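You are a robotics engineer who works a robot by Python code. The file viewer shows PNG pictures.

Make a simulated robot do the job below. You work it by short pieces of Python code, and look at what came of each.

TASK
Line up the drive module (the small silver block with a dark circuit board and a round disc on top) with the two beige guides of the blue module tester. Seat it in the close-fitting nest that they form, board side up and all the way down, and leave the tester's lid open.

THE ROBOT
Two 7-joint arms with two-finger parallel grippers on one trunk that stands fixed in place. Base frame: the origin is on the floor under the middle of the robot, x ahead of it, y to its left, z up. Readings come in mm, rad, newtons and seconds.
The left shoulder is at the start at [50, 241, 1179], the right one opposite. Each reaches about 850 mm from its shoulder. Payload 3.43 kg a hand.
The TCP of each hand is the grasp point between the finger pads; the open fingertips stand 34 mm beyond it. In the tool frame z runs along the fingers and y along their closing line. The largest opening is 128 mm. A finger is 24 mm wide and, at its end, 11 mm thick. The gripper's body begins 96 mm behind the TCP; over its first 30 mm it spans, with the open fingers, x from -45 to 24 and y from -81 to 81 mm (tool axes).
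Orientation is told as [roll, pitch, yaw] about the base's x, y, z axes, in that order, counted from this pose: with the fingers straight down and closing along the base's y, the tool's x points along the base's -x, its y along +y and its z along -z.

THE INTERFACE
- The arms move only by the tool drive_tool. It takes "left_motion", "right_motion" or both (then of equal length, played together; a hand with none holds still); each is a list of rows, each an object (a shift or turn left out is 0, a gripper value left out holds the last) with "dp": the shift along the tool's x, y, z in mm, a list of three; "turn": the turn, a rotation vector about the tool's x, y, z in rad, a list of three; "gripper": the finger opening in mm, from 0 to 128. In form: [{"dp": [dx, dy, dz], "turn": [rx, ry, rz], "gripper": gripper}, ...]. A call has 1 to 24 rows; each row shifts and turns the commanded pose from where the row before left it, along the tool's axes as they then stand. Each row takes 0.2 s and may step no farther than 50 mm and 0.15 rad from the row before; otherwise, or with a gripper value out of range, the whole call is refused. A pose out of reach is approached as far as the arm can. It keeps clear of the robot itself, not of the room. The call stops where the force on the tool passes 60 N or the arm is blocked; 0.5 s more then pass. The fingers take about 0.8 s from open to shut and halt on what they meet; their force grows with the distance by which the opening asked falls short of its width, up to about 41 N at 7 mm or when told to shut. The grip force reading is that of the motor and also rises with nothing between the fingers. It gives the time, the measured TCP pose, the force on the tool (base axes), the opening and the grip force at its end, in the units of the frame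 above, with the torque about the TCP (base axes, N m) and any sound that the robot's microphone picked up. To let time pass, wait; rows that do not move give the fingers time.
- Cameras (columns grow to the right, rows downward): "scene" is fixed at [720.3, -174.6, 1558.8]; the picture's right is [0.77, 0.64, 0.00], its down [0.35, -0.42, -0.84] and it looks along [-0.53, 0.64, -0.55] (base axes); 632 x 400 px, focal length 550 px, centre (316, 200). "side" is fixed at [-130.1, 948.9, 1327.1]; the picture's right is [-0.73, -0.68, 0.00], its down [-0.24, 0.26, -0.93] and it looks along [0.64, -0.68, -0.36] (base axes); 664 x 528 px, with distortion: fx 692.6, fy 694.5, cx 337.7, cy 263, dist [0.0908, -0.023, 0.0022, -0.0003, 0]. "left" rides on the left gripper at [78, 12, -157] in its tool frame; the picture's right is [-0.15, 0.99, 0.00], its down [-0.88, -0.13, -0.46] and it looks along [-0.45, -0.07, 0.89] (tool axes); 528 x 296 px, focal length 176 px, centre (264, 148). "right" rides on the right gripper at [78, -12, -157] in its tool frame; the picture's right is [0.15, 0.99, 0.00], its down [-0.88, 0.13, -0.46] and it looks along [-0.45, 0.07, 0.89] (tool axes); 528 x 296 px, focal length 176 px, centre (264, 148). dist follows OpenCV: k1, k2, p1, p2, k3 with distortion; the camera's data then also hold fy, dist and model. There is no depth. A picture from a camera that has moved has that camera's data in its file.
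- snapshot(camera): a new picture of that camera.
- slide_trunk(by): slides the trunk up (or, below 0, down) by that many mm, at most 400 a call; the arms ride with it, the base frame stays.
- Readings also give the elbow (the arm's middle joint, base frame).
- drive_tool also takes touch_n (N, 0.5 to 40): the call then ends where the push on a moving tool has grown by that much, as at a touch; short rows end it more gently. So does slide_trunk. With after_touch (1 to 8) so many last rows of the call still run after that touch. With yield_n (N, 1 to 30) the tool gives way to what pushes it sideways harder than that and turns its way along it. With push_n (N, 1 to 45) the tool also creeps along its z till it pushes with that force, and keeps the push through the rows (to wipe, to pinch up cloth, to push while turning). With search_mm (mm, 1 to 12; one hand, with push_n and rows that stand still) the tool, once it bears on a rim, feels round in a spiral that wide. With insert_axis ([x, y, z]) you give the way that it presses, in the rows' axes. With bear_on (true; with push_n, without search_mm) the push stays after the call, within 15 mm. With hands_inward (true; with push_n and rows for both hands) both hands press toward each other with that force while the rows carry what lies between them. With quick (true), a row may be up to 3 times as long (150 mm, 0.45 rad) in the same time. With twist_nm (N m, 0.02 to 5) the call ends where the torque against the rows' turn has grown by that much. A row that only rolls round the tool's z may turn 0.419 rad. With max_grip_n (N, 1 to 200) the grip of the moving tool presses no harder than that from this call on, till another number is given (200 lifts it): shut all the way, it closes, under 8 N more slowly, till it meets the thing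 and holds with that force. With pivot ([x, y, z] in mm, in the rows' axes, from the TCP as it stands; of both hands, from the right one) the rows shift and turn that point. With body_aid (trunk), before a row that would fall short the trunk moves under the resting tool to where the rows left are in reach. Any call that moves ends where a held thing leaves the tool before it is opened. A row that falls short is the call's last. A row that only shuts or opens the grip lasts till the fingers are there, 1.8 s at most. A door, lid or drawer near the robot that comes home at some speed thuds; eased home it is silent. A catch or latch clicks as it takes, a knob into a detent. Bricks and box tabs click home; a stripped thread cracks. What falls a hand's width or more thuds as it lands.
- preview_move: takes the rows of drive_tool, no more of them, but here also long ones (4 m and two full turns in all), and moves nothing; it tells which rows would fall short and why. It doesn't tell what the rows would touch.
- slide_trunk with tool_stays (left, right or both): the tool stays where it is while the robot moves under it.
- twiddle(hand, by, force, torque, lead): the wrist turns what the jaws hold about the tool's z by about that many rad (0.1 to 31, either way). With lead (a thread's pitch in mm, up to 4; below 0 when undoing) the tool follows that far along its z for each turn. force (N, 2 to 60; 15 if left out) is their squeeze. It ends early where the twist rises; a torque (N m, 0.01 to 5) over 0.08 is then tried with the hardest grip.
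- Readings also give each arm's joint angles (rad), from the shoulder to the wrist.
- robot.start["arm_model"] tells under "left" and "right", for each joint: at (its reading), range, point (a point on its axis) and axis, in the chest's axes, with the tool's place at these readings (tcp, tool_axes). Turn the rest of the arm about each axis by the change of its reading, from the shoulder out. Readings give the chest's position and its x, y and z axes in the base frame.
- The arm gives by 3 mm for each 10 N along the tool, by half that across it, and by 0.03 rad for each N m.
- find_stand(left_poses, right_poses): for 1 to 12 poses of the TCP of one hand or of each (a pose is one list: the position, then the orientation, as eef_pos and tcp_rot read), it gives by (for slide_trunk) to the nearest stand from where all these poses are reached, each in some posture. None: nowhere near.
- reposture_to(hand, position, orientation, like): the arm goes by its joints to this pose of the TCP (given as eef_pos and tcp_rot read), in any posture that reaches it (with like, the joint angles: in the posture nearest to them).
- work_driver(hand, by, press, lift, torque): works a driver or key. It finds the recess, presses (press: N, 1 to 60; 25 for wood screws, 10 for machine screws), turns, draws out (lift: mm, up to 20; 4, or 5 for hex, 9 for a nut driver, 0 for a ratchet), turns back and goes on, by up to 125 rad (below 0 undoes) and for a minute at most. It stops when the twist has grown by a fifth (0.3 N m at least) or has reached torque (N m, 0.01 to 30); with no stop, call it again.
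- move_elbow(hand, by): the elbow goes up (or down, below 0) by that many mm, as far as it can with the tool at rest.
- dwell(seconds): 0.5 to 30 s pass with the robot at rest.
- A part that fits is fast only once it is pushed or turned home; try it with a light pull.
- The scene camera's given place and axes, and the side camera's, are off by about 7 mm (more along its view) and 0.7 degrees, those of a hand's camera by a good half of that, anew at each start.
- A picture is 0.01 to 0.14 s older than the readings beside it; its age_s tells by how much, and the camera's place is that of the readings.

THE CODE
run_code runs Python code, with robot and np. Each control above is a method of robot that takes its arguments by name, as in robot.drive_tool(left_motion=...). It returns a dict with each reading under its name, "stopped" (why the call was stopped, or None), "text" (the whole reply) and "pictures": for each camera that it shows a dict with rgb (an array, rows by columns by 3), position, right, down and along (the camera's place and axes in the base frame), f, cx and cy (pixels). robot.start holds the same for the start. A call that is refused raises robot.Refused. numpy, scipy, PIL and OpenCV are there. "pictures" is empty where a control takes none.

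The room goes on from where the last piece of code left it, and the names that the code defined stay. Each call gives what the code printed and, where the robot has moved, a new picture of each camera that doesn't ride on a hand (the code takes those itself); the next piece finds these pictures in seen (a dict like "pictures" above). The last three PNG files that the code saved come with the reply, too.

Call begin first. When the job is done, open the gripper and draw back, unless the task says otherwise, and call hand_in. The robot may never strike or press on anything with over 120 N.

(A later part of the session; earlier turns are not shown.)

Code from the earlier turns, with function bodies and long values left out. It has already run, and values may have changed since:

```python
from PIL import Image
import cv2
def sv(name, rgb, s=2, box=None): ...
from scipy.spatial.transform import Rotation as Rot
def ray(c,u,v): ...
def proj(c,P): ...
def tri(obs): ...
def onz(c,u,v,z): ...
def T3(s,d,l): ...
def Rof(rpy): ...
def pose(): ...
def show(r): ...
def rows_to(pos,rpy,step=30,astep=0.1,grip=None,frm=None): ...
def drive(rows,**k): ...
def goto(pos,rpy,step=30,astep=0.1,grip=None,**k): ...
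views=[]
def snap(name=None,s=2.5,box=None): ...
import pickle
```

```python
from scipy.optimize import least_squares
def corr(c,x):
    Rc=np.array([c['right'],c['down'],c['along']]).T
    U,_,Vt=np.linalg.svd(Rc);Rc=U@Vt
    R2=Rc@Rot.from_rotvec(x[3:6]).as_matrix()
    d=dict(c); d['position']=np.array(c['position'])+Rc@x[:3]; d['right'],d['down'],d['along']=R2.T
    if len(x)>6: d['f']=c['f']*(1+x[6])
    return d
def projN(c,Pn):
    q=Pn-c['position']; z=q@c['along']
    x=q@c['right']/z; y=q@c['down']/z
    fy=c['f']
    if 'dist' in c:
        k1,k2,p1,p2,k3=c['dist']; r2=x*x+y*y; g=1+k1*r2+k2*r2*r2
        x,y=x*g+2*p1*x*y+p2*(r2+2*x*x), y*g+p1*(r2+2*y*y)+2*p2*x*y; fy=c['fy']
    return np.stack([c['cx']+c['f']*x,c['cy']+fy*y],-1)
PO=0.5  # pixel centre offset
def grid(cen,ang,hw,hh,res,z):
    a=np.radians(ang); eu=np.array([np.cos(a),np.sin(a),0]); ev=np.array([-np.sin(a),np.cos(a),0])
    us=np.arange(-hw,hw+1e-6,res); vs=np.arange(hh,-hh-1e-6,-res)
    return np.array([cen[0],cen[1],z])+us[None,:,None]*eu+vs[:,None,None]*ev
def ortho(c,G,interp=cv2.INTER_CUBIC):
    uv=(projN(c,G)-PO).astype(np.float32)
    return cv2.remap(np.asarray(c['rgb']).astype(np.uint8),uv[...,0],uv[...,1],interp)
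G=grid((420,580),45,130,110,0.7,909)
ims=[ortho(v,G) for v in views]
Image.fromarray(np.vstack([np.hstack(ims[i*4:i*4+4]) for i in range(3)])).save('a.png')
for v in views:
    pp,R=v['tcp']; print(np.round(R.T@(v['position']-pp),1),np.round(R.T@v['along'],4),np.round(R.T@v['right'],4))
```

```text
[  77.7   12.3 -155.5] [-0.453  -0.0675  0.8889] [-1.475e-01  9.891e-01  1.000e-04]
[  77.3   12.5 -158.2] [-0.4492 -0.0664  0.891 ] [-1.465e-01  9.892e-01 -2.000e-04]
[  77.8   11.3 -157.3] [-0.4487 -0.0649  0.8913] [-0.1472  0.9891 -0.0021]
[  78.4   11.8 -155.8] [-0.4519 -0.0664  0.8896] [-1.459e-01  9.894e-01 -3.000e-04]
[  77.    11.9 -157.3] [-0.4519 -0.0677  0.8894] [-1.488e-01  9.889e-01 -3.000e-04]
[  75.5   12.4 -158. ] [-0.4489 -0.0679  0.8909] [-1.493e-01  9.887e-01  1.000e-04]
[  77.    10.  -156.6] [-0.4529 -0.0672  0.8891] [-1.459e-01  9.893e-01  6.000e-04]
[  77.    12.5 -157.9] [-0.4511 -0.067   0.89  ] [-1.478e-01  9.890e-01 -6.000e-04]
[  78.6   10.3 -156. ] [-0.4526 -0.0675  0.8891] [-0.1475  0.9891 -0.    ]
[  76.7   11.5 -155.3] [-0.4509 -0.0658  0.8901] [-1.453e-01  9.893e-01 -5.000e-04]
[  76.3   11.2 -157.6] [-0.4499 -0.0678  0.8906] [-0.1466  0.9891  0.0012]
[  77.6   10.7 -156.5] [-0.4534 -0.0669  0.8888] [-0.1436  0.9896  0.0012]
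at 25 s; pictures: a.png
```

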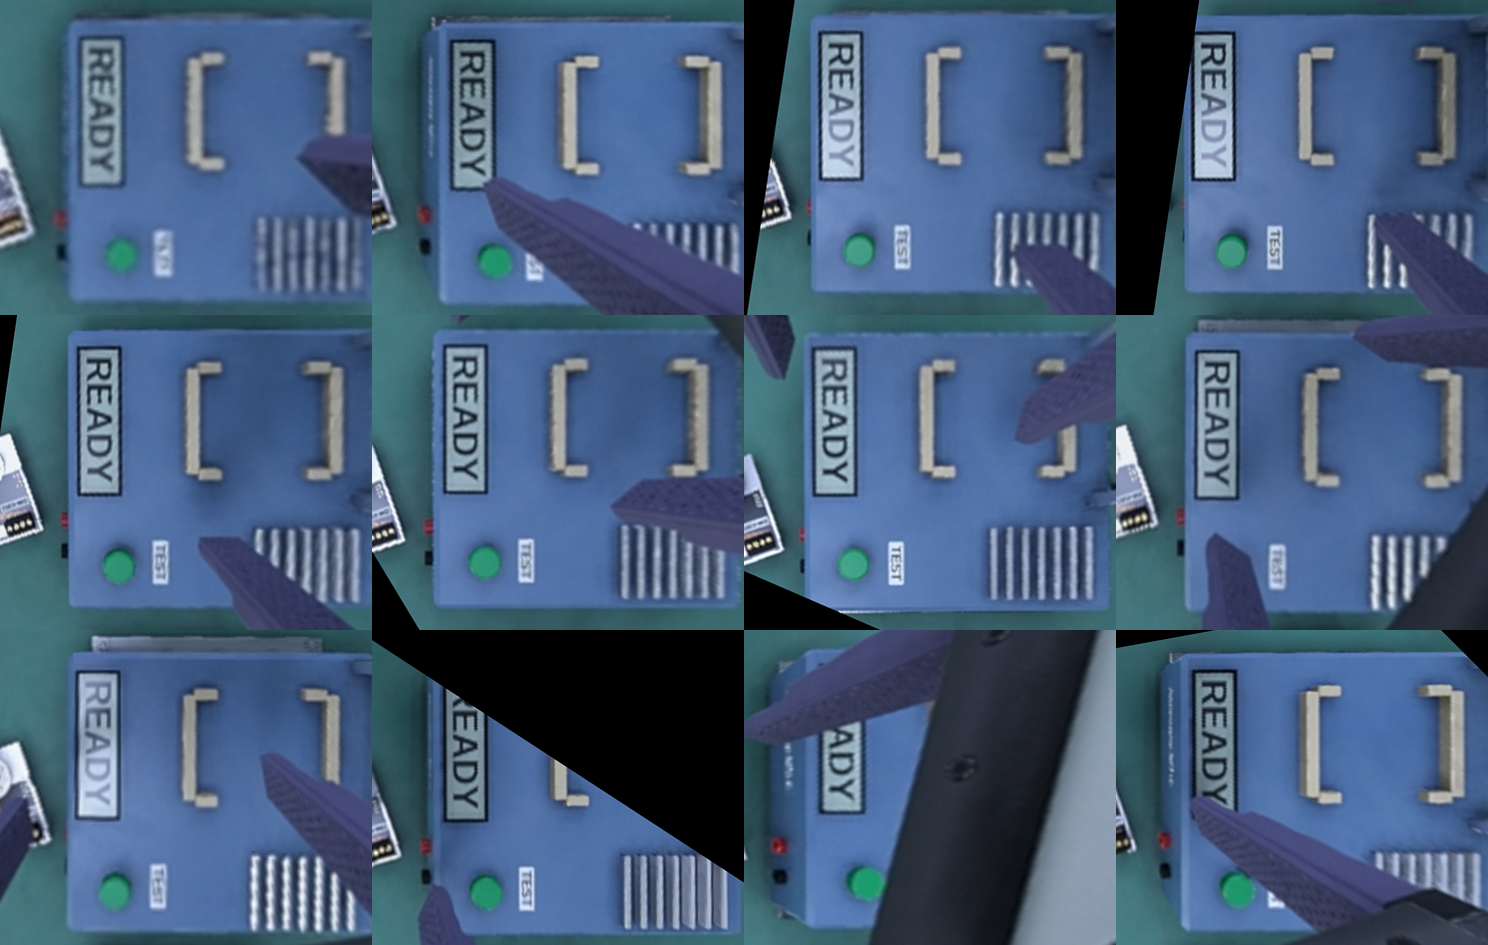

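```python
a45=np.radians(45);EU=np.array([np.cos(a45),np.sin(a45),0]);EV=np.array([-np.sin(a45),np.cos(a45),0])
def fromgrid(px,py,z=909): return np.array([420,580,z])+(-130+px*0.7)*EU+(110-py*0.7)*EV
feats={'R1':(fromgrid(100,50),19,14),'R2':(fromgrid(100,162),19,14),'R3':(fromgrid(100,106),19,14),'TEST':(fromgrid(160,247),10,19),'btn':(fromgrid(119,251),14,14)}
# nominal camera in tool
Tc=np.mean([v['tcp'][1].T@(v['position']-v['tcp'][0]) for v in views],0)
Rc_t=Rot.from_matrix([v['tcp'][1].T@np.array([v['right'],v['down'],v['along']]).T for v in views]).mean().as_matrix()
print(Tc)
Tc=np.array([77.6,11.7,-157.0])
def fuse(v):
    pp,R=v['tcp']; d=dict(v)
    d['position']=0.5*(v['position']+pp+R@Tc)
    M=Rot.from_matrix([np.array([v['right'],v['down'],v['along']]).T,R@Rc_t]).mean().as_matrix()
    d['right'],d['down'],d['along']=M.T
    return d
def match(cref,c,X,hw,hh,srch=7,res=0.25,ang=45):
    g=lambda im: cv2.GaussianBlur(im.astype(np.float32),(0,0),2)
    T=g(ortho(cref,grid(X,ang,hw,hh,res,X[2]))); I=g(ortho(c,grid(X,ang,hw+srch,hh+srch,res,X[2])))
    m=cv2.matchTemplate(I,T,cv2.TM_CCOEFF_NORMED); _,mx,_,(i,j)=cv2.minMaxLoc(m)
    du=i*res-srch; dv=-(j*res-srch)
    a=np.radians(ang)
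    return mx,X+du*np.array([np.cos(a),np.sin(a),0])+dv*np.array([-np.sin(a),np.cos(a),0])
fv=[fuse(v) for v in views]
cams=list(fv); Xs={k:f[0].copy() for k,f in feats.items()}; Xs['btn'][2]=914
names=list(feats)
for it in range(3):
    obs=[]
    for i,c in enumerate(cams):
        for k in names:
            s,X=match(cams[4],c,Xs[k],feats[k][1],feats[k][2])
            if s>0.85: obs.append((i,k,projN(c,X),s))
    nv=len(cams)
    def unpack(x):
        he=x[:6]; pv=x[6:6+6*nv].reshape(nv,6); pts=x[6+6*nv:-1].reshape(-1,3)
        return he,pv,pts,x[-1]
    def res(x):
        he,pv,pts,zt=unpack(x); cs=[corr(fv[i],he+pv[i]) for i in range(nv)]
        r=[(projN(cs[i],pts[names.index(k)])-uv)/0.2 for i,k,uv,s in obs]
        return np.concatenate(r+[he[:3]/4,he[3:]/0.007,(pv[:,:3]/0.5).ravel(),(pv[:,3:]/0.001).ravel(),(pts[:4,2]-zt)/0.1])
    x0=np.concatenate([np.zeros(6+6*nv),np.array([Xs[k] for k in names]).ravel(),[909]])
    sol=least_squares(res,x0,x_scale='jac',loss='soft_l1')
    he,pv,pts,zt=unpack(sol.x)
    cams=[corr(fv[i],he+pv[i]) for i in range(nv)]; Xs={k:pts[j] for j,k in enumerate(names)}
    print(len(obs),'rms px',np.sqrt(np.mean(res(sol.x)[:2*len(obs)]**2))*0.2,'he',he.round(4),'z',zt)
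cov=np.linalg.inv(sol.jac.T@sol.jac); print(np.sqrt(np.diag(cov))[:6],np.sqrt(np.diag(cov))[-16:])
print(pts.round(2)); print(pv.round(4))
print([(i,k) for i,k,_,_ in obs])
```

```text
[  77.23035882   11.51929926 -156.84808043]
49 rms px 0.09971446210183828 he [-3.3813e+00 -2.4589e+00 -1.0673e+00  2.0000e-04 -2.6000e-03 -8.0000e-04] z 907.2824347500068
49 rms px 0.09572043776568129 he [-3.0498e+00 -2.6975e+00 -1.2009e+00 -4.0000e-04 -3.9000e-03 -1.3000e-03] z 907.0725929331068
49 rms px 0.09536046018042188 he [-3.1338e+00 -2.6104e+00 -1.2021e+00  0.0000e+00 -3.6000e-03 -1.1000e-03] z 907.0959153298231
[6.99258023e-01 2.11717583e+00 3.92891818e+00 2.45161065e-03
 2.57082725e-03 2.67475213e-03] [0.3251737  0.30239578 4.47490352 0.3496928  0.31232619 4.47384431
 0.32019316 0.28169165 4.47496019 0.47959828 0.45479646 4.4750233
 0.48366498 0.44974513 4.49767051 4.47416204]
[[324.33 585.47 907.1 ]
 [380.03 529.31 907.09]
 [352.   557.51 907.1 ]
 [452.74 516.33 907.09]
 [434.26 493.8  911.09]]
[[-2.210e-02 -2.320e-01 -2.570e-02  4.000e-04 -1.000e-04 -0.000e+00]
 [-8.830e-02 -5.836e-01  2.063e-01  4.000e-04 -1.000e-04 -3.000e-04]
 [-1.348e-01  1.755e-01  1.883e-01 -3.000e-04 -2.000e-04  1.000e-04]
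 [-1.076e-01 -1.130e-01  6.611e-01 -1.000e-04 -1.000e-04  3.000e-04]
 [-2.464e-01 -4.343e-01 -4.169e-01  4.000e-04 -5.000e-04  3.000e-04]
 [-5.700e-02  5.894e-01 -4.426e-01 -3.000e-04 -0.000e+00 -1.000e-04]
 [ 1.330e-01  3.494e-01  2.470e-02 -3.000e-04  0.000e+00  3.000e-04]
 [-2.680e-02 -1.283e-01 -9.650e-02  1.000e-04  2.000e-04 -6.000e-04]
 [ 4.629e-01 -2.282e-01  2.990e-02  3.000e-04  5.000e-04 -1.000e-04]
 [ 9.649e-01  1.376e-01 -4.590e-02 -1.000e-04  4.000e-04  1.000e-04]
 [ 1.091e-01  1.233e-01 -4.080e-02 -1.000e-04  1.000e-04  0.000e+00]
 [-7.082e-01  2.741e-01  2.020e-02 -4.000e-04 -4.000e-04 -1.000e-04]]
[(0, 'R1'), (0, 'R2'), (0, 'R3'), (0, 'TEST'), (0, 'btn'), (1, 'R1'), (1, 'R2'), (1, 'R3'), (1, 'btn'), (2, 'R1'), (2, 'R2'), (2, 'R3'), (2, 'TEST'), (2, 'btn'), (3, 'R1'), (3, 'R2'), (3, 'R3'), (3, 'TEST'), (3, 'btn'), (4, 'R1'), (4, 'R2'), (4, 'R3'), (4, 'TEST'), (4, 'btn'), (5, 'R1'), (5, 'R2'), (5, 'R3'), (5, 'TEST'), (5, 'btn'), (6, 'R1'), (6, 'R2'), (6, 'R3'), (6, 'TEST'), (6, 'btn'), (7, 'R1'), (7, 'R2'), (7, 'R3'), (7, 'TEST'), (8, 'R2'), (8, 'TEST'), (8, 'btn'), (9, 'R2'), (9, 'R3'), (9, 'TEST'), (9, 'btn'), (10, 'R2'), (11, 'R1'), (11, 'R3'), (11, 'btn')]
at 25 s; pictures: none, as the robot has not moved
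```

```python
HE=he.copy()
def cal(v): return corr(fuse(v),HE)
ct=corr({'position':Tc,'right':Rc_t[:,0],'down':Rc_t[:,1],'along':Rc_t[:,2],'f':175.5,'cx':264.,'cy':148.},HE)
print(ct)
for P_ in ([12,-64,34],[-12,-64,34],[12,64,34],[-12,64,34]): print(P_,projN(ct,np.array(P_,float))*2.5)
def gridim(c,cen,ang,hw,hh,res,z,tick=10):
    im=ortho(c,grid(cen,ang,hw,hh,res,z)).copy()
    for u in np.arange(-(hw//tick)*tick,hw+1,tick):
        for v in np.arange(-(hh//tick)*tick,hh+1,tick):
            cv2.circle(im,(int(round((u+hw)/res)),int(round((hh-v)/res))),1 if (u or v) else 3,(255,0,0),-1)
    return im
ims=[gridim(cams[i],(436,638),45,60,50,0.25,915) for i in (2,3,4,5,7,11)]
Image.fromarray(np.vstack([np.hstack(ims[:3]),np.hstack(ims[3:])])).save('a.png')
ims=[gridim(cams[i],(338,452),-26,60,50,0.25,858) for i in (1,5,7,9,10,11)]
Image.fromarray(np.vstack([np.hstack(ims[:3]),np.hstack(ims[3:])])).save('b.png')
sv('c.png',seen['side']['rgb'],8,(280,385,400,480))
```

```text
{'position': array([  80.90031504,    9.02171896, -156.87885455]), 'right': array([-0.14750784,  0.9890541 ,  0.00366525]), 'down': array([-0.88043486, -0.12961808, -0.45610703]), 'along': array([-0.45063944, -0.07050638,  0.88991738]), 'f': 175.5, 'cx': 264.0, 'cy': 148.0}
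[12, -64, 34] [529.35391304 333.94424006]
[-12, -64, 34] [543.03082065 378.48942132]
[12, 64, 34] [805.26954864 295.34915536]
[-12, 64, 34] [805.18351274 343.83666535]
at 25 s; pictures: a.png, b.png, c.png
```

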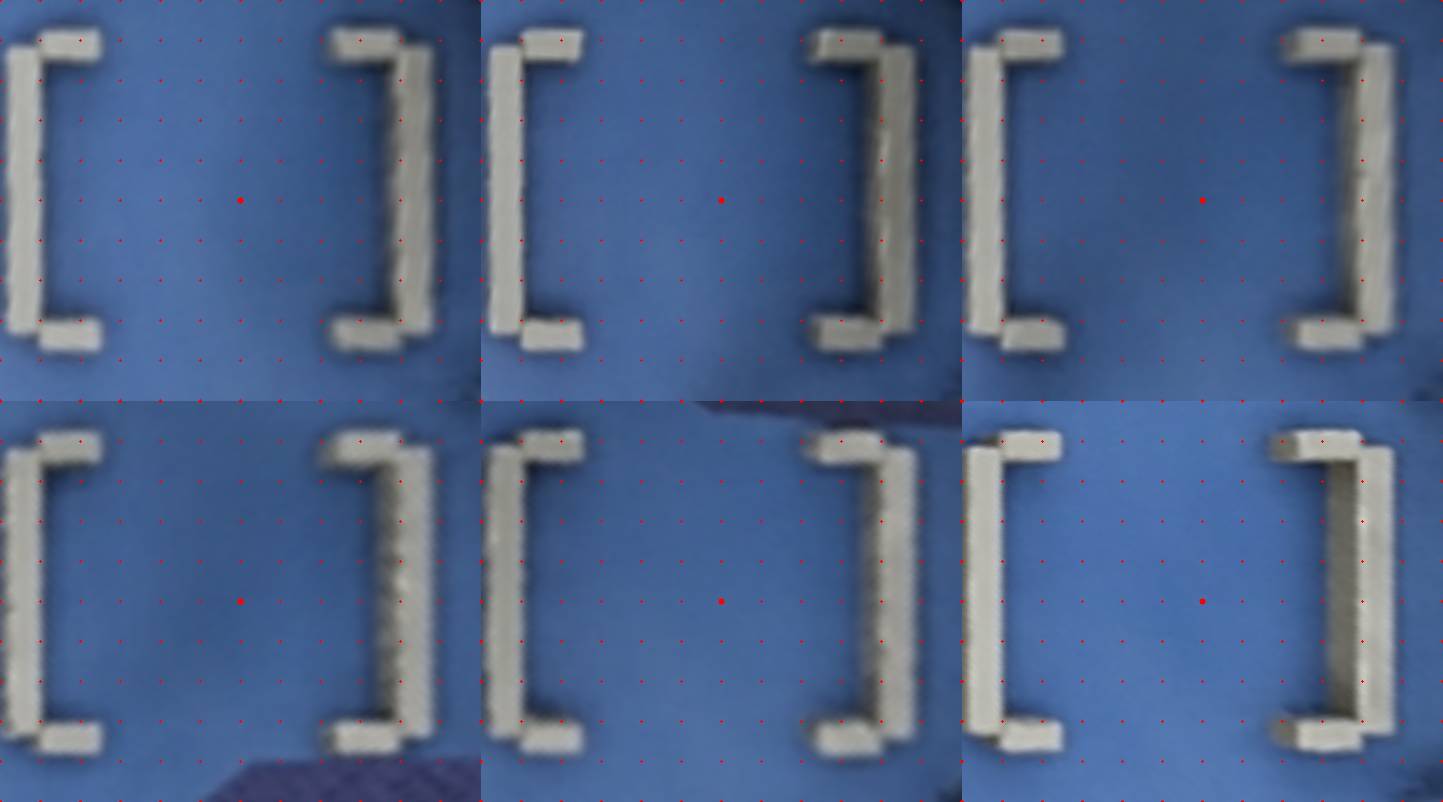

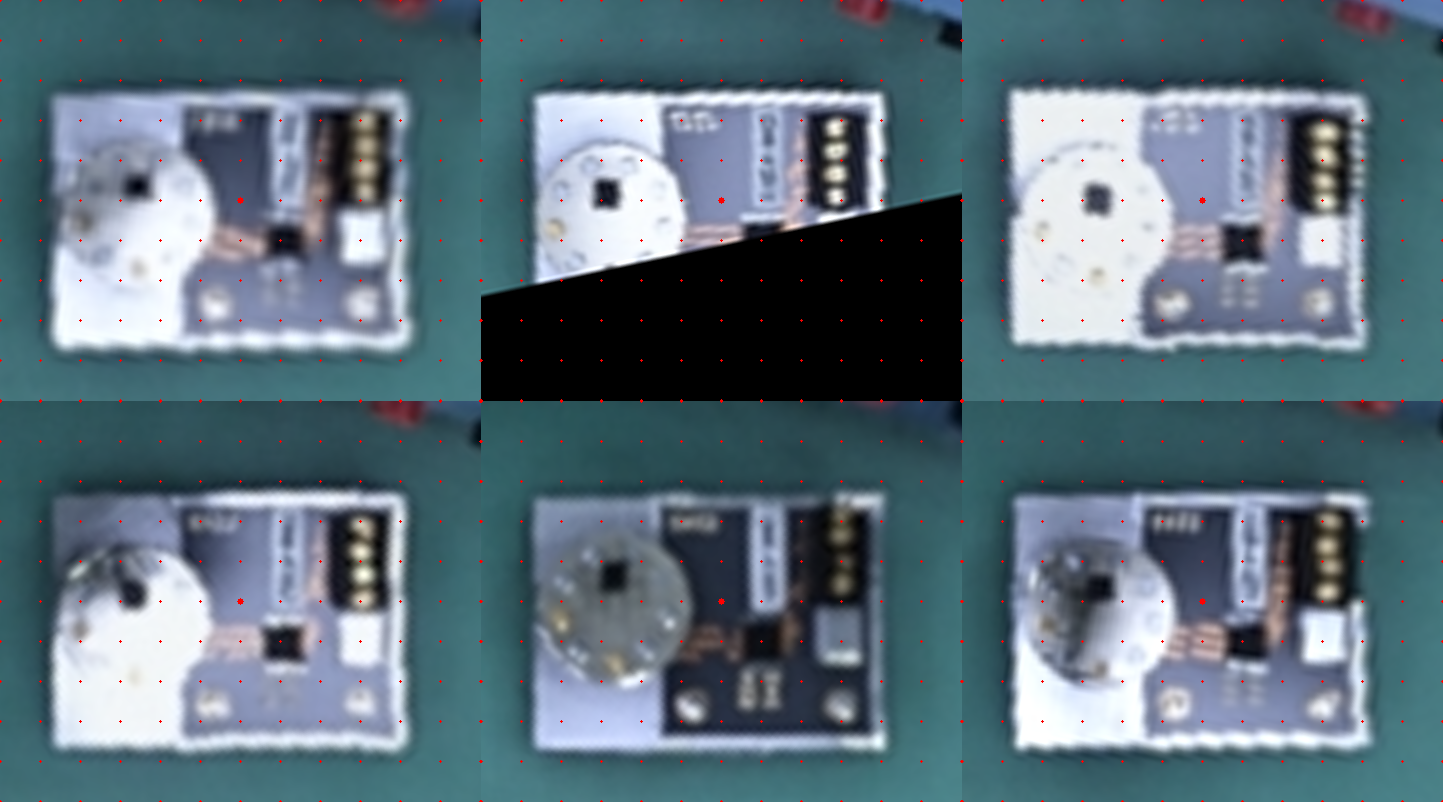

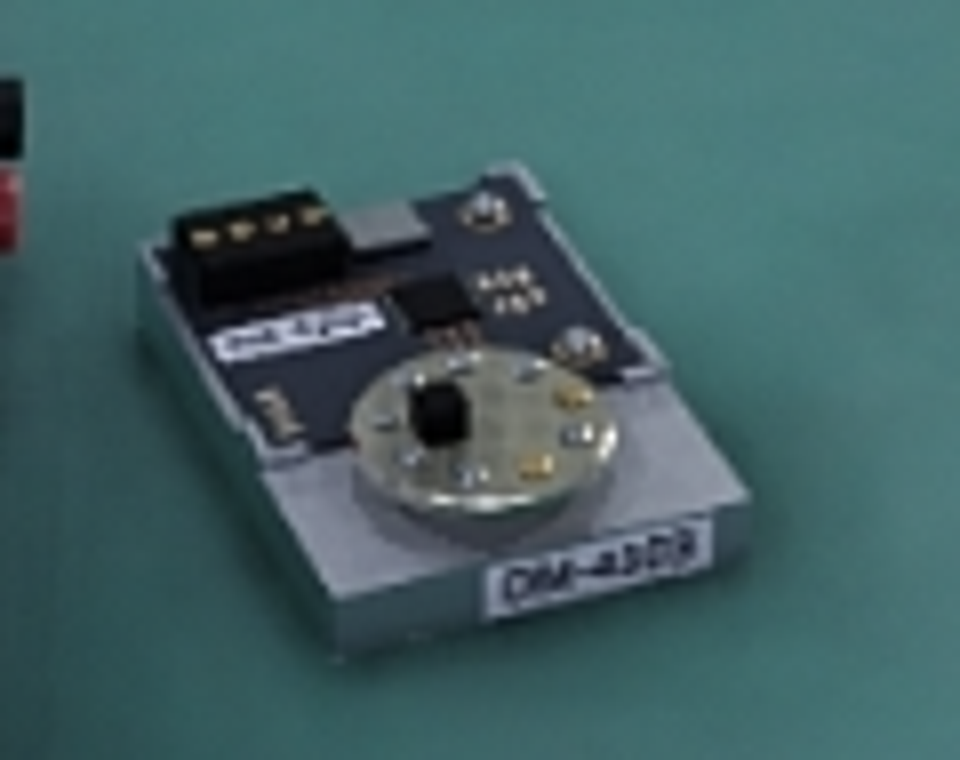

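```python
from scipy.ndimage import map_coordinates, gaussian_filter1d
def sample(c,Pn,ch):
    uv=projN(c,Pn)-PO; im=np.asarray(c['rgb']).astype(float)@np.array(ch,float)
    return map_coordinates(im,[uv[...,1],uv[...,0]],order=3,mode='nearest')
def edge(c,cen,ang,z,axis,pos,rng,sign,ch=(1,0,0),w=3.0):
    # edge perpendicular to `axis` near pos, averaged over rng of other coordinate
    a=np.radians(ang); e=[np.array([np.cos(a),np.sin(a),0]),np.array([-np.sin(a),np.cos(a),0])]
    t=np.arange(-w,w+1e-6,0.05)+pos; s=np.arange(rng[0],rng[1],0.3)
    Pn=np.array([cen[0],cen[1],z])+t[:,None,None]*e[axis]+s[None,:,None]*e[1-axis]
    pr=sample(c,Pn,ch).mean(1); g=gaussian_filter1d(pr,6,order=1)*sign
    return t[np.argmax(g)]
NC=np.array([430.63,636.3])
np.set_printoptions(linewidth=200,suppress=True,precision=2)
print('nest: outer ends L(top,bot) R(top,bot); arms outer: TL TR BL BR ; arms inner TL TR BL BR')
for i in (1,2,3,4,5,7,11):
    c=cams[i]
    E=lambda ax,pos,rng,sg: edge(c,NC,45,915,ax,pos,rng,sg)
    a=np.array([E(0,-53,(5,30),1),E(0,-53,(-30,-5),1),E(0,53,(5,30),-1),E(0,53,(-30,-5),-1)])
    b=np.array([E(1,40.3,(-43,-32),-1),E(1,40.3,(32,43),-1),E(1,-40.3,(-43,-32),1),E(1,-40.3,(32,43),1)])
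    d=np.array([E(1,32.3,(-42,-32),1),E(1,32.3,(32,42),1),E(1,-32.3,(-42,-32),-1),E(1,-32.3,(32,42),-1)])
    li=E(0,-45,(-28,28),-1)
    print(i,a,b,d,round(li,2),'cu %.2f cv %.2f %.2f ang %.2f %.2f'%(a.mean(),b.mean(),d.mean(),np.degrees(-(a[0]+a[2]-a[1]-a[3])/2/35),np.degrees((b[1]+b[3]-b[0]-b[2]+d[1]+d[3]-d[0]-d[2])/4/75)))
MC=np.array([333.2,448.7])
print('module')
for i in (1,7,9,10,11):
    c=cams[i]
    E=lambda ax,pos,rng,sg: edge(c,MC,-26,858,ax,pos,rng,sg)
    a=np.array([E(0,-44,(15,30),1),E(0,-44,(-30,-15),1),E(0,44,(15,30),-1),E(0,44,(-30,-15),-1)])
    b=np.array([E(1,32,(-42,-20),-1),E(1,32,(0,22),-1),E(1,-32,(-42,-20),1),E(1,-32,(0,22),1)])
    print(i,a,b,'cu %.2f cv %.2f ang %.2f %.2f'%(a.mean(),b.mean(),np.degrees(-(a[0]+a[2]-a[1]-a[3])/2/45),np.degrees((b[1]+b[3]-b[0]-b[2])/2/42)))
ims=[gridim(cams[i],MC,-26,80,90,0.35,z) for z in (848,903) for i in (9,10,11)]
Image.fromarray(np.vstack([np.hstack(ims[:3]),np.hstack(ims[3:])])).save('b.png')
```

```text
nest: outer ends L(top,bot) R(top,bot); arms outer: TL TR BL BR ; arms inner TL TR BL BR
1 [-53.25 -53.15  53.4   53.6 ] [ 40.15  40.15 -40.1  -40.2 ] [ 32.65  32.7  -32.7  -32.65] -44.7 cu 0.15 cv -0.00 -0.00 ang 0.25 0.00
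2 [-53.25 -53.1   52.75  52.8 ] [ 39.8   40.05 -40.   -39.75] [ 32.7   32.65 -32.55 -32.15] -44.85 cu -0.20 cv 0.02 0.16 ang 0.16 0.16
3 [-53.05 -52.95  53.2   53.2 ] [ 40.15  40.   -39.95 -40.  ] [ 32.65  32.5  -32.65 -31.75] -44.8 cu 0.10 cv 0.05 0.19 ang 0.08 0.11
4 [-53.3  -53.25  52.5   52.55] [ 39.9   40.25 -39.95 -39.75] [ 32.7   32.5  -32.15 -32.15] -44.9 cu -0.38 cv 0.11 0.22 ang 0.08 0.07
5 [-53.5  -53.4   52.75  52.8 ] [ 39.8   39.9  -40.65 -40.45] [ 32.25  32.1  -33.1  -32.8 ] -44.85 cu -0.34 cv -0.35 -0.39 ang 0.12 0.09
7 [-53.4  -53.35  53.3   53.2 ] [ 40.05  40.   -40.4  -41.05] [ 32.45  32.   -33.1  -32.95] -44.65 cu -0.06 cv -0.35 -0.40 ang -0.04 -0.19
11 [-53.65 -53.6   52.65  52.75] [ 39.95  40.2  -39.95 -39.9 ] [ 32.6   32.8  -32.4  -32.15] -45.15 cu -0.46 cv 0.07 0.21 ang 0.12 0.14
module
1 [-43.85 -43.85  44.2   44.75] [ 31.5   32.1  -31.7  -31.75] cu 0.31 cv 0.04 ang 0.35 0.38
7 [-45.   -44.75  43.45  43.1 ] [ 32.4   32.55 -30.75 -30.95] cu -0.80 cv 0.81 ang -0.06 -0.03
9 [-43.85 -43.8   43.9   44.25] [ 31.6   32.45 -31.4  -31.4 ] cu 0.12 cv 0.31 ang 0.25 0.58
10 [-44.1  -43.9   43.2   43.55] [ 30.85  31.3  -31.95 -31.7 ] cu -0.31 cv -0.38 ang 0.35 0.48
11 [-43.85 -43.85  44.4   43.7 ] [ 31.45  32.   -31.3  -31.2 ] cu 0.10 cv 0.24 ang -0.45 0.44
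at 25 s; pictures: b.png
```

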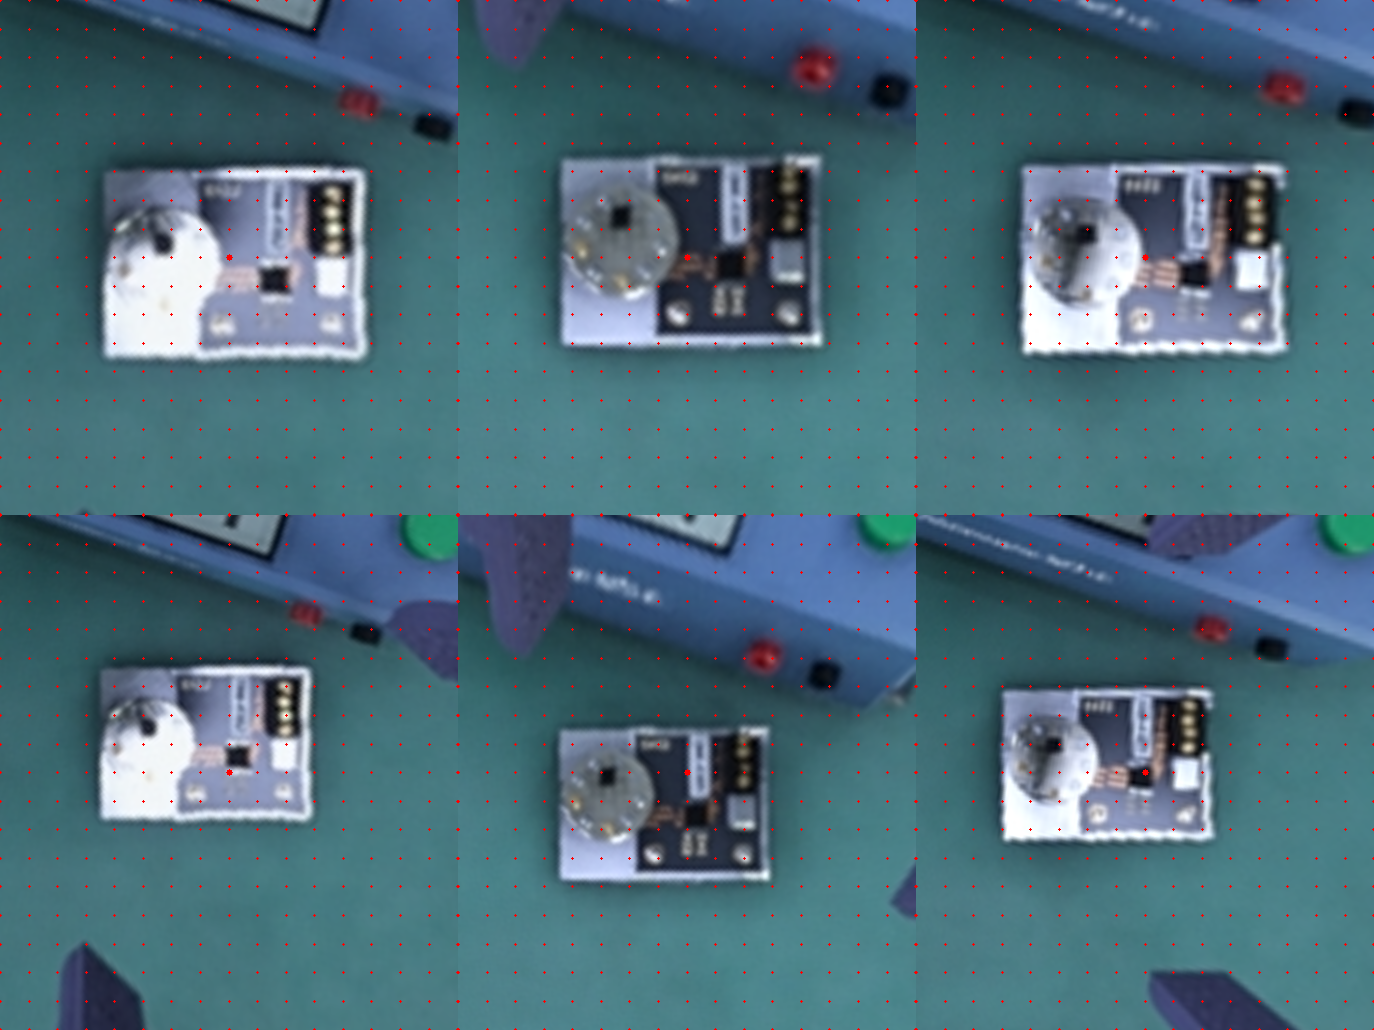

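```python
MC=np.array([333.3,448.8]); MA=-25.65; NC=np.array([430.55,636.2]); NA=45.1
r=goto([*MC,960],MA,grip=78)
r=drive([{'gripper':78}]*3)
r=goto([*MC,912],MA,step=15,touch_n=5)
c=snap('a.png',4,(170,40,370,200))
print(cal(c)['position']-pose()[1]@ct['position'])
```

```text
t 25.6 stop None pos [331.7 448.3 960.1] rot [-0.    0.   -0.44] F [0.5, -0.3, 0.3] T [0.04, 0.0, 0.05] w 78.0 g 0.0
t 26.3 stop None pos [331.7 448.3 960.2] rot [-0.    0.   -0.44] F [-0.6, -0.4, 0.2] T [-0.05, 0.01, -0.01] w 78.0 g 0.0
t 28.6 stop None pos [332.5 448.  913.3] rot [-0.    0.   -0.44] F [0.1, 0.4, -0.1] T [-0.01, 0.01, 0.04] w 78.0 g 0.0
view 12
[332.52 447.64 913.02]
at 29 s; pictures: scene, side, a.png
```

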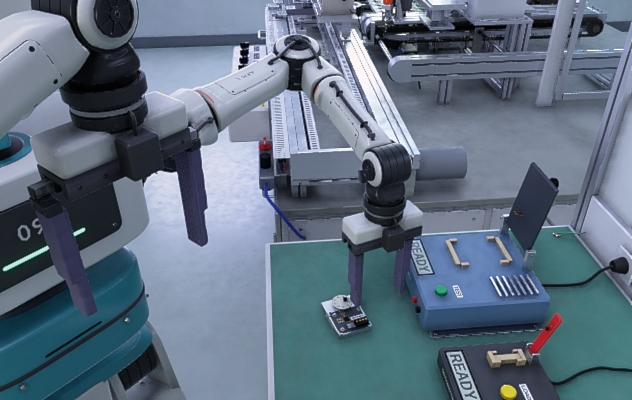

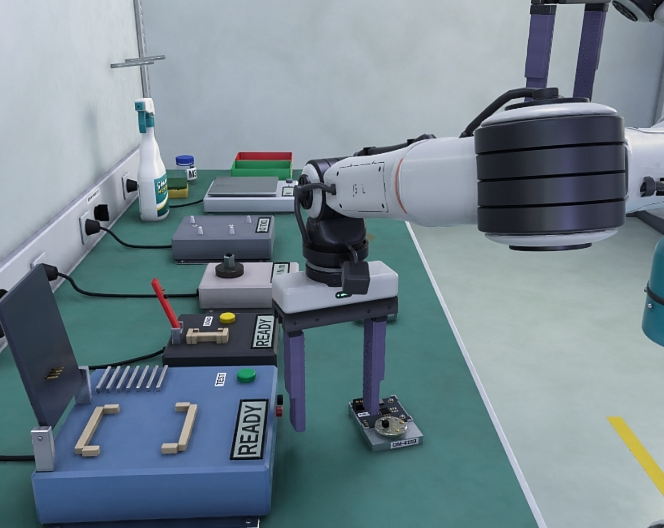

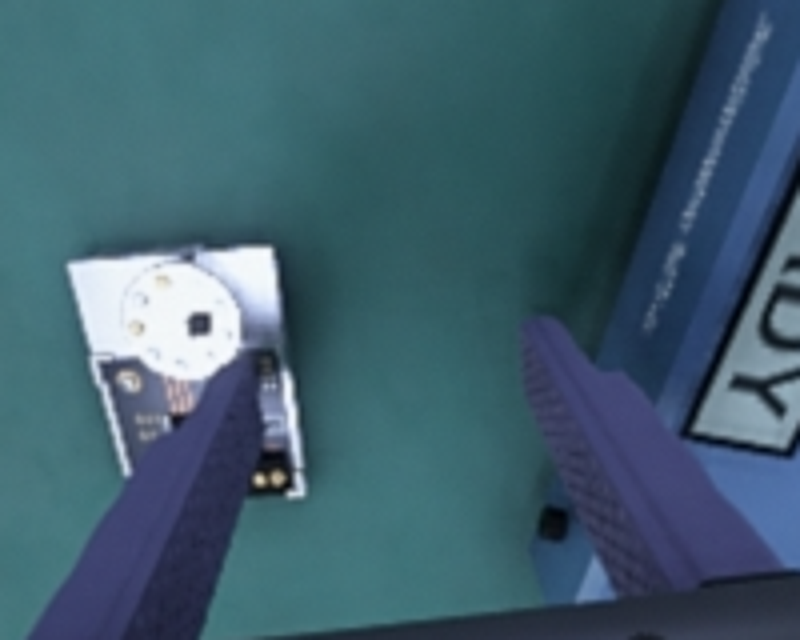

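```python
r=goto([*MC,965],MA,step=20)
c=snap('a.png',2.5)
c1=cal(c)
r=robot.dwell(seconds=2)
c=snap(); c2=cal(c)
ims=[gridim(k,(305,400),-26,80,80,0.3,858) for k in (c1,c2)]
Image.fromarray(np.hstack(ims)).save('b.png')
```

```text
t 29.6 stop None pos [333.6 449.2 965.1] rot [ 0.   -0.   -0.45] F [0.0, 0.6, 1.1] T [0.02, 0.0, 0.02] w 78.0 g 0.0
view 13
view 14
at 32 s; pictures: scene, side, a.png, b.png
```

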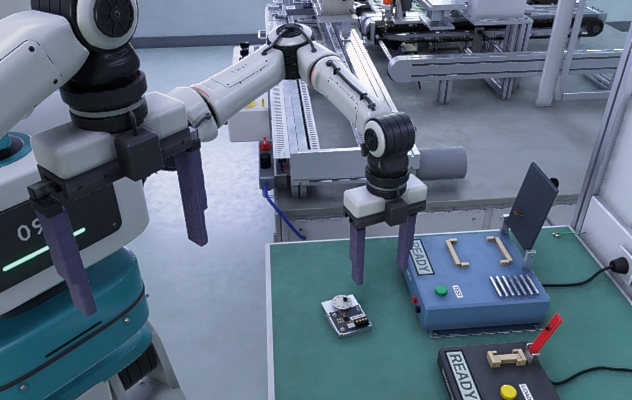

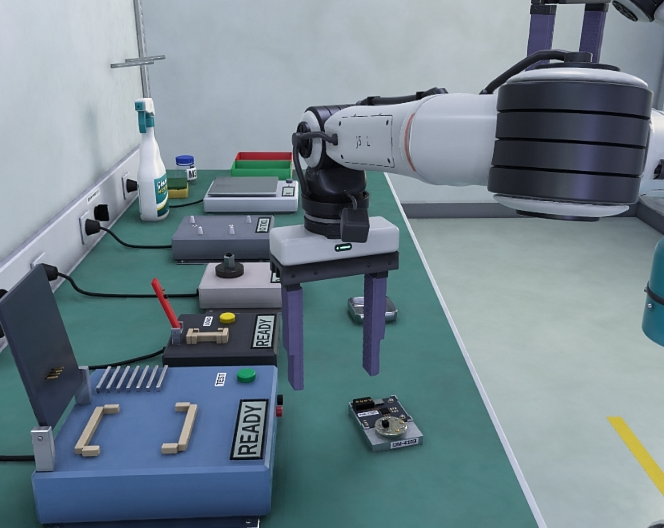

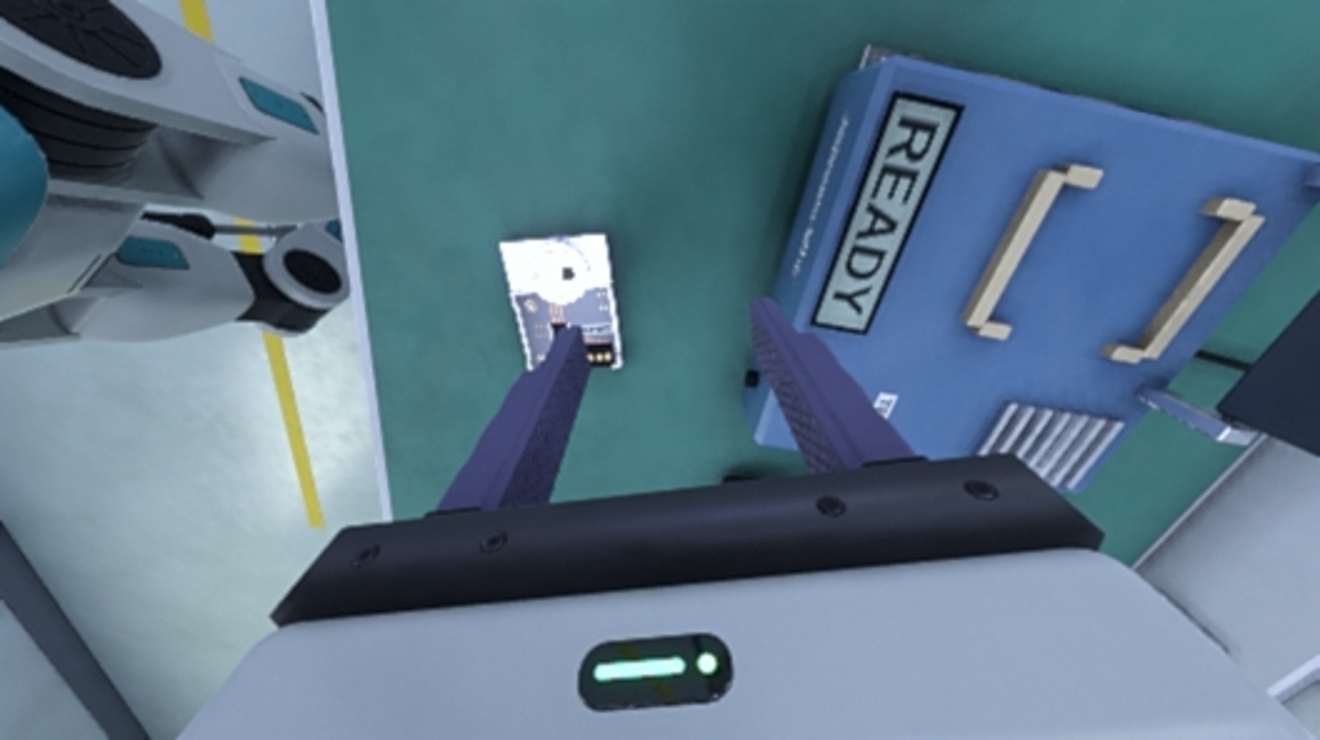

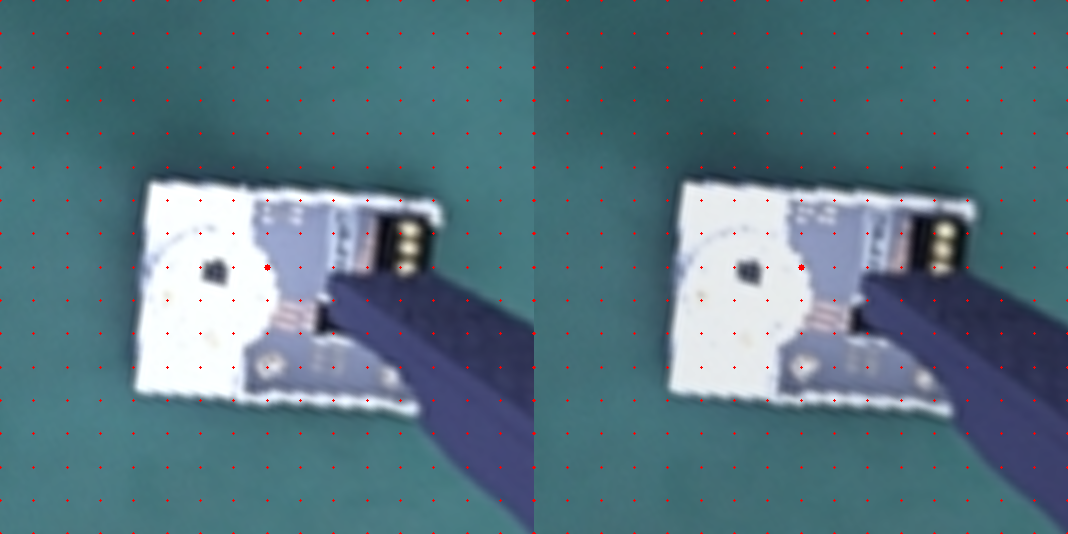

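```python
MC=np.array([306.8,389.0]); MA=-30.3
def modfit(c,cen,ang,z=858,verbose=True):
    E=lambda ax,pos,rng,sg: edge(c,cen,ang,z,ax,pos,rng,sg)
    a=np.array([E(0,-44,(15,30),1),E(0,-44,(-30,-15),1),E(0,44,(15,30),-1),E(0,44,(-30,-15),-1)])
    b=np.array([E(1,32,(-42,-20),-1),E(1,32,(0,22),-1),E(1,-32,(-42,-20),1),E(1,-32,(0,22),1)])
    print(a,b,'cu %.2f cv %.2f ang %.2f %.2f'%(a.mean(),b.mean(),np.degrees(-(a[0]+a[2]-a[1]-a[3])/2/45),np.degrees((b[1]+b[3]-b[0]-b[2])/2/42)))
def show(r):
    print('t',r['time'],'stop',r['stopped'],'pos',np.round(r['left_eef_pos'],1),'rot deg',np.degrees(r['left_tcp_rot']).round(2),'F',r['left_wrist_force'],'T',r['left_wrist_torque'],'w',r['left_grip_width'],'g',r['left_gripper_force'])
r=goto([*MC,955],MA,step=20,grip=90)
c1=cal(snap()); modfit(c1,MC,MA)
r=goto([*MC,915],MA,step=15,touch_n=5)
c2=cal(snap('a.png',4,(170,40,370,200))); modfit(c2,MC,MA)
Image.fromarray(np.hstack([gridim(k,MC,MA,60,60,0.25,858) for k in (c1,c2)])).save('b.png')
```

```text
t 32.9 stop None pos [307.5 388.2 953.5] rot deg [  0.17   0.17 -30.02] F [0.0, 0.1, 0.1] T [-0.02, -0.01, 0.01] w 90.0 g 0.0
view 15
[-44.1  -43.85  43.95  44.4 ] [ 31.    31.85 -31.75 -31.5 ] cu 0.10 cv -0.10 ang 0.45 0.75
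t 34.9 stop None pos [306.9 389.5 916.1] rot deg [  0.     0.17 -30.65] F [0.6, -0.1, 1.1] T [-0.01, 0.01, 0.0] w 90.0 g 0.0
view 16
[-44.6  -44.2   44.25  43.4 ] [ 31.15  31.8  -31.35 -31.1 ] cu -0.29 cv 0.12 ang -0.29 0.61
at 35 s; pictures: scene, side, a.png, b.png
```

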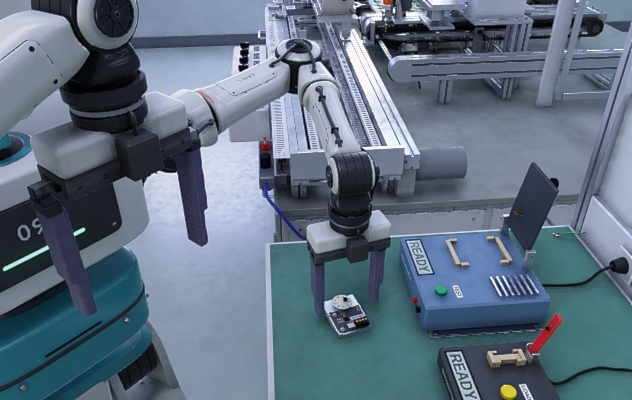

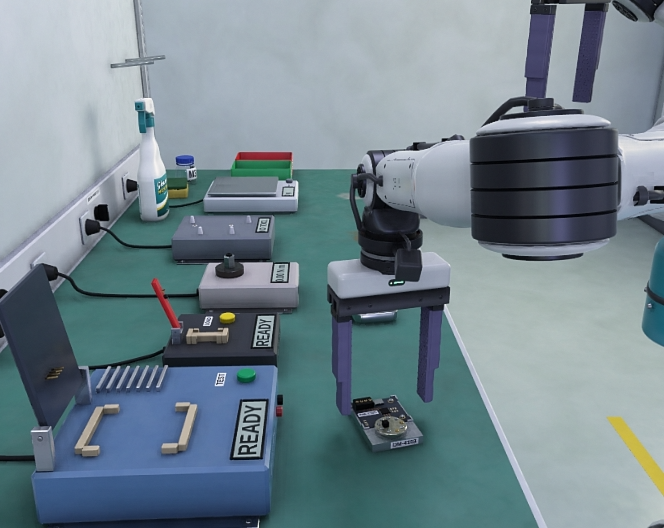

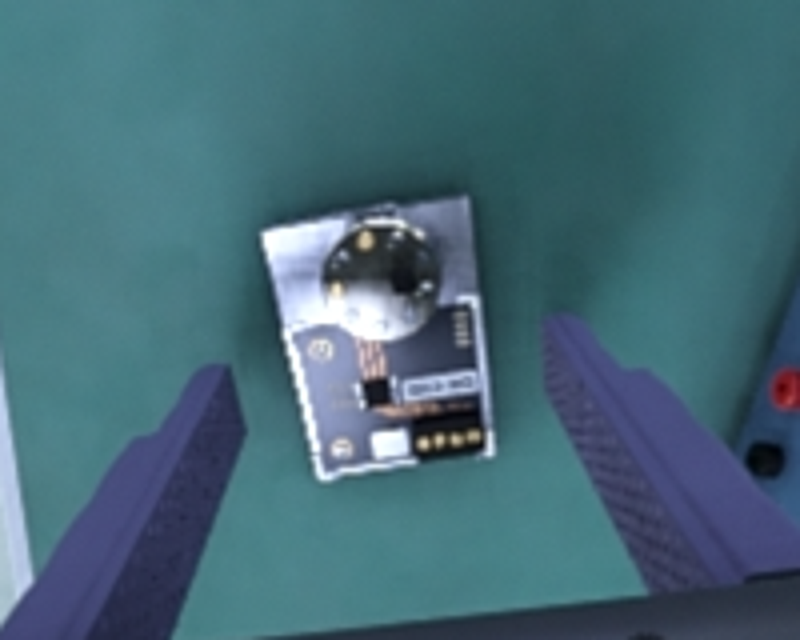

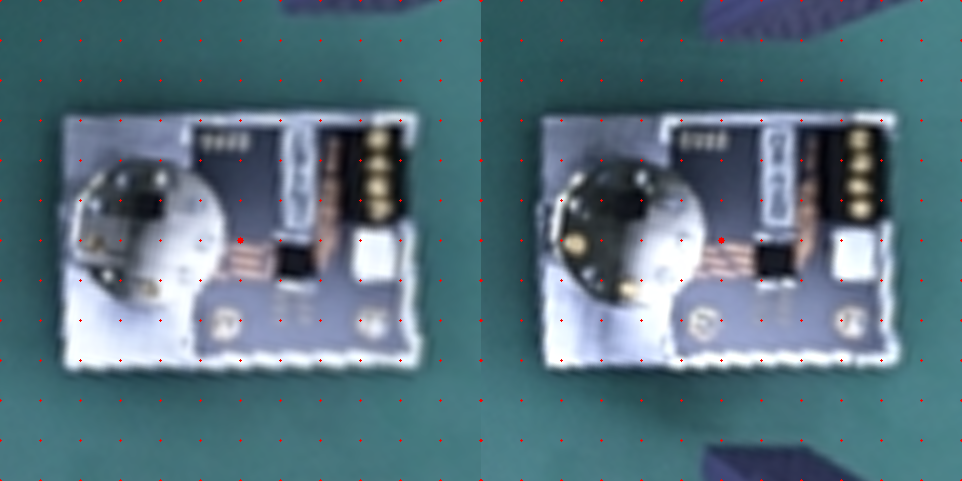

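```python
MA=-29.9
r=goto([*MC,889],MA,step=8,touch_n=4)
if not r['stopped']:
    r=drive([{'dp':[0,0,1.0]}]*16,touch_n=3)
print(r['text'])
c2=cal(snap('a.png',4,(170,40,370,200))); modfit(c2,MC,MA)
print(c2['position']-pose()[1]@ct['position'])
```

```text
t 36.4 stop None pos [307.3 388.9 888.2] rot deg [ -0.23  -0.34 -29.56] F [-0.2, 0.6, -0.8] T [-0.01, 0.02, -0.03] w 90.0 g 0.0
t 38.3 stop stopped in row 7 (left hand): the force on the tool changed by as much as was asked; the commanded pose now lies on the row's line, as far along as the tool got pos [306.2 388.6 883.1] rot deg [ -0.11  -0.34 -29.56] F [0.4, 0.8, 0.8] T [0.03, -0.02, -0.01] w 90.0 g 0.0
time: 38.3
left_eef_pos: [306.2, 388.6, 883.1]
left_tcp_rot: [-0.002, -0.006, -0.516]
left_wrist_force: [0.4, 0.8, 0.8]
left_wrist_torque: [0.03, -0.02, -0.01]
left_grip_width: 90.0
left_gripper_force: 0.0
left_joint angles: [0.119, 1.651, -0.401, 2.236, 1.459, -1.295, 0.143]
left_elbow: [67.7, 550.6, 1204.2]
right_eef_pos: [302.4, 37.8, 1224.0]
right_tcp_rot: [0.0, 0.001, -0.001]
right_wrist_force: [-0.7, 0.0, -0.7]
right_wrist_torque: [0.0, 0.01, 0.04]
right_grip_width: 127.9
right_gripper_force: 0.0
right_joint angles: [2.073, 0.052, -1.185, 1.539, -1.04, 1.946, -1.45]
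right_elbow: [315.9, -237.4, 1341.5]
left joints allow a turn about the tool's z of: [3.142, -2.793]
trunk travel left (down, up): [-355.0, 46.0]
chest position: [0.1, -0.9, 1184.0]
chest axes: [[1.0, 0.0, 0.0], [0.0, 1.0, 0.0], [0.0, 0.0, 1.0]]
stopped in row 7 (left hand): the force on the tool changed by as much as was asked; the commanded pose now lies on the row's line, as far along as the tool got
view 17
[-44.3  -44.25  45.3   43.45] [ 31.15  31.55 -30.95 -31.15] cu 0.05 cv 0.15 ang -1.15 0.14
[306.79 388.55 884.25]
at 38 s; pictures: scene, side, a.png
```

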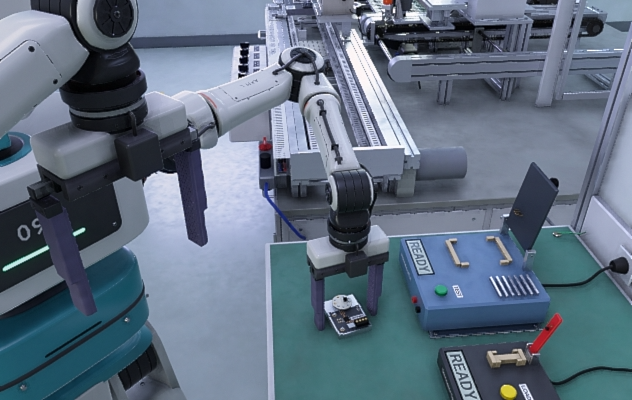

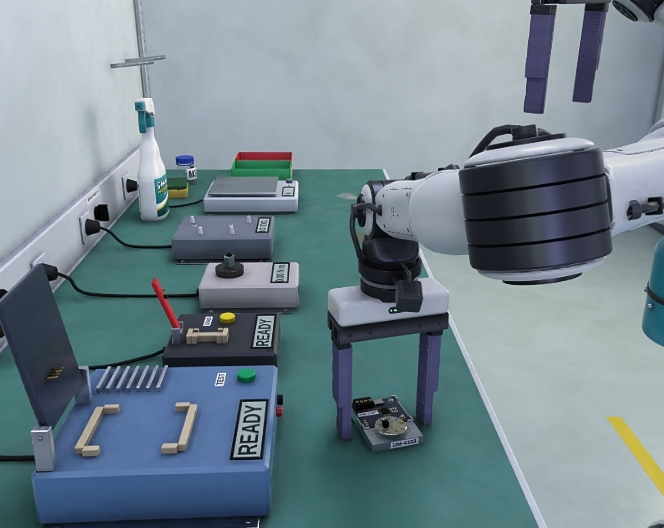

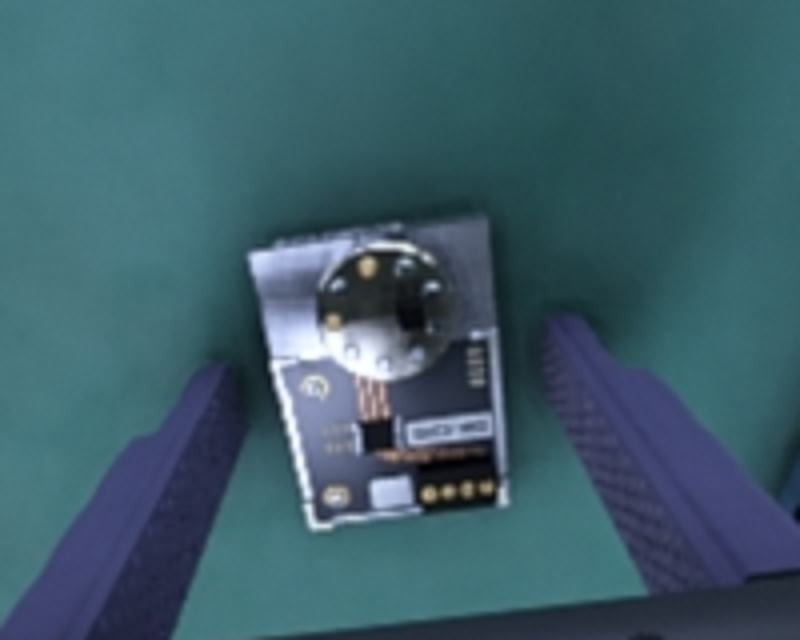

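```python
r=drive([{'dp':[0,0,-2.0]},{'gripper':72},{'gripper':72}])
r=drive([{'gripper':0}],max_grip_n=30)
r=drive([{},{},{}])
c2=cal(snap('a.png',4,(170,40,370,200))); modfit(c2,MC,MA)
print(c2['position']-pose()[1]@ct['position'])
sv('b.png',robot.snapshot(camera='side')['pictures']['side']['rgb'],6,(310,360,460,470))
```

```text
t 39.3 stop None pos [307.2 388.  886.7] rot deg [ -0.11  -0.34 -29.56] F [0.0, 0.0, -0.3] T [-0.01, -0.01, 0.01] w 72.2 g 0.1
t 40.7 stop None pos [307.2 388.  886.7] rot deg [ -0.11  -0.34 -29.56] F [-0.1, -0.3, 0.3] T [0.04, 0.0, 0.02] w 61.9 g 24.3
t 41.4 stop None pos [307.2 388.  886.7] rot deg [ -0.11  -0.34 -29.56] F [1.3, -0.2, -0.1] T [0.01, 0.0, 0.0] w 61.9 g 24.6
view 18
[-43.55 -43.55  45.5   44.1 ] [ 29.9  30.1 -32.4 -32.4] cu 0.62 cv -1.20 ang -0.89 0.14
[307.04 387.55 886.5 ]
at 41 s; pictures: scene, side, a.png, b.png
```

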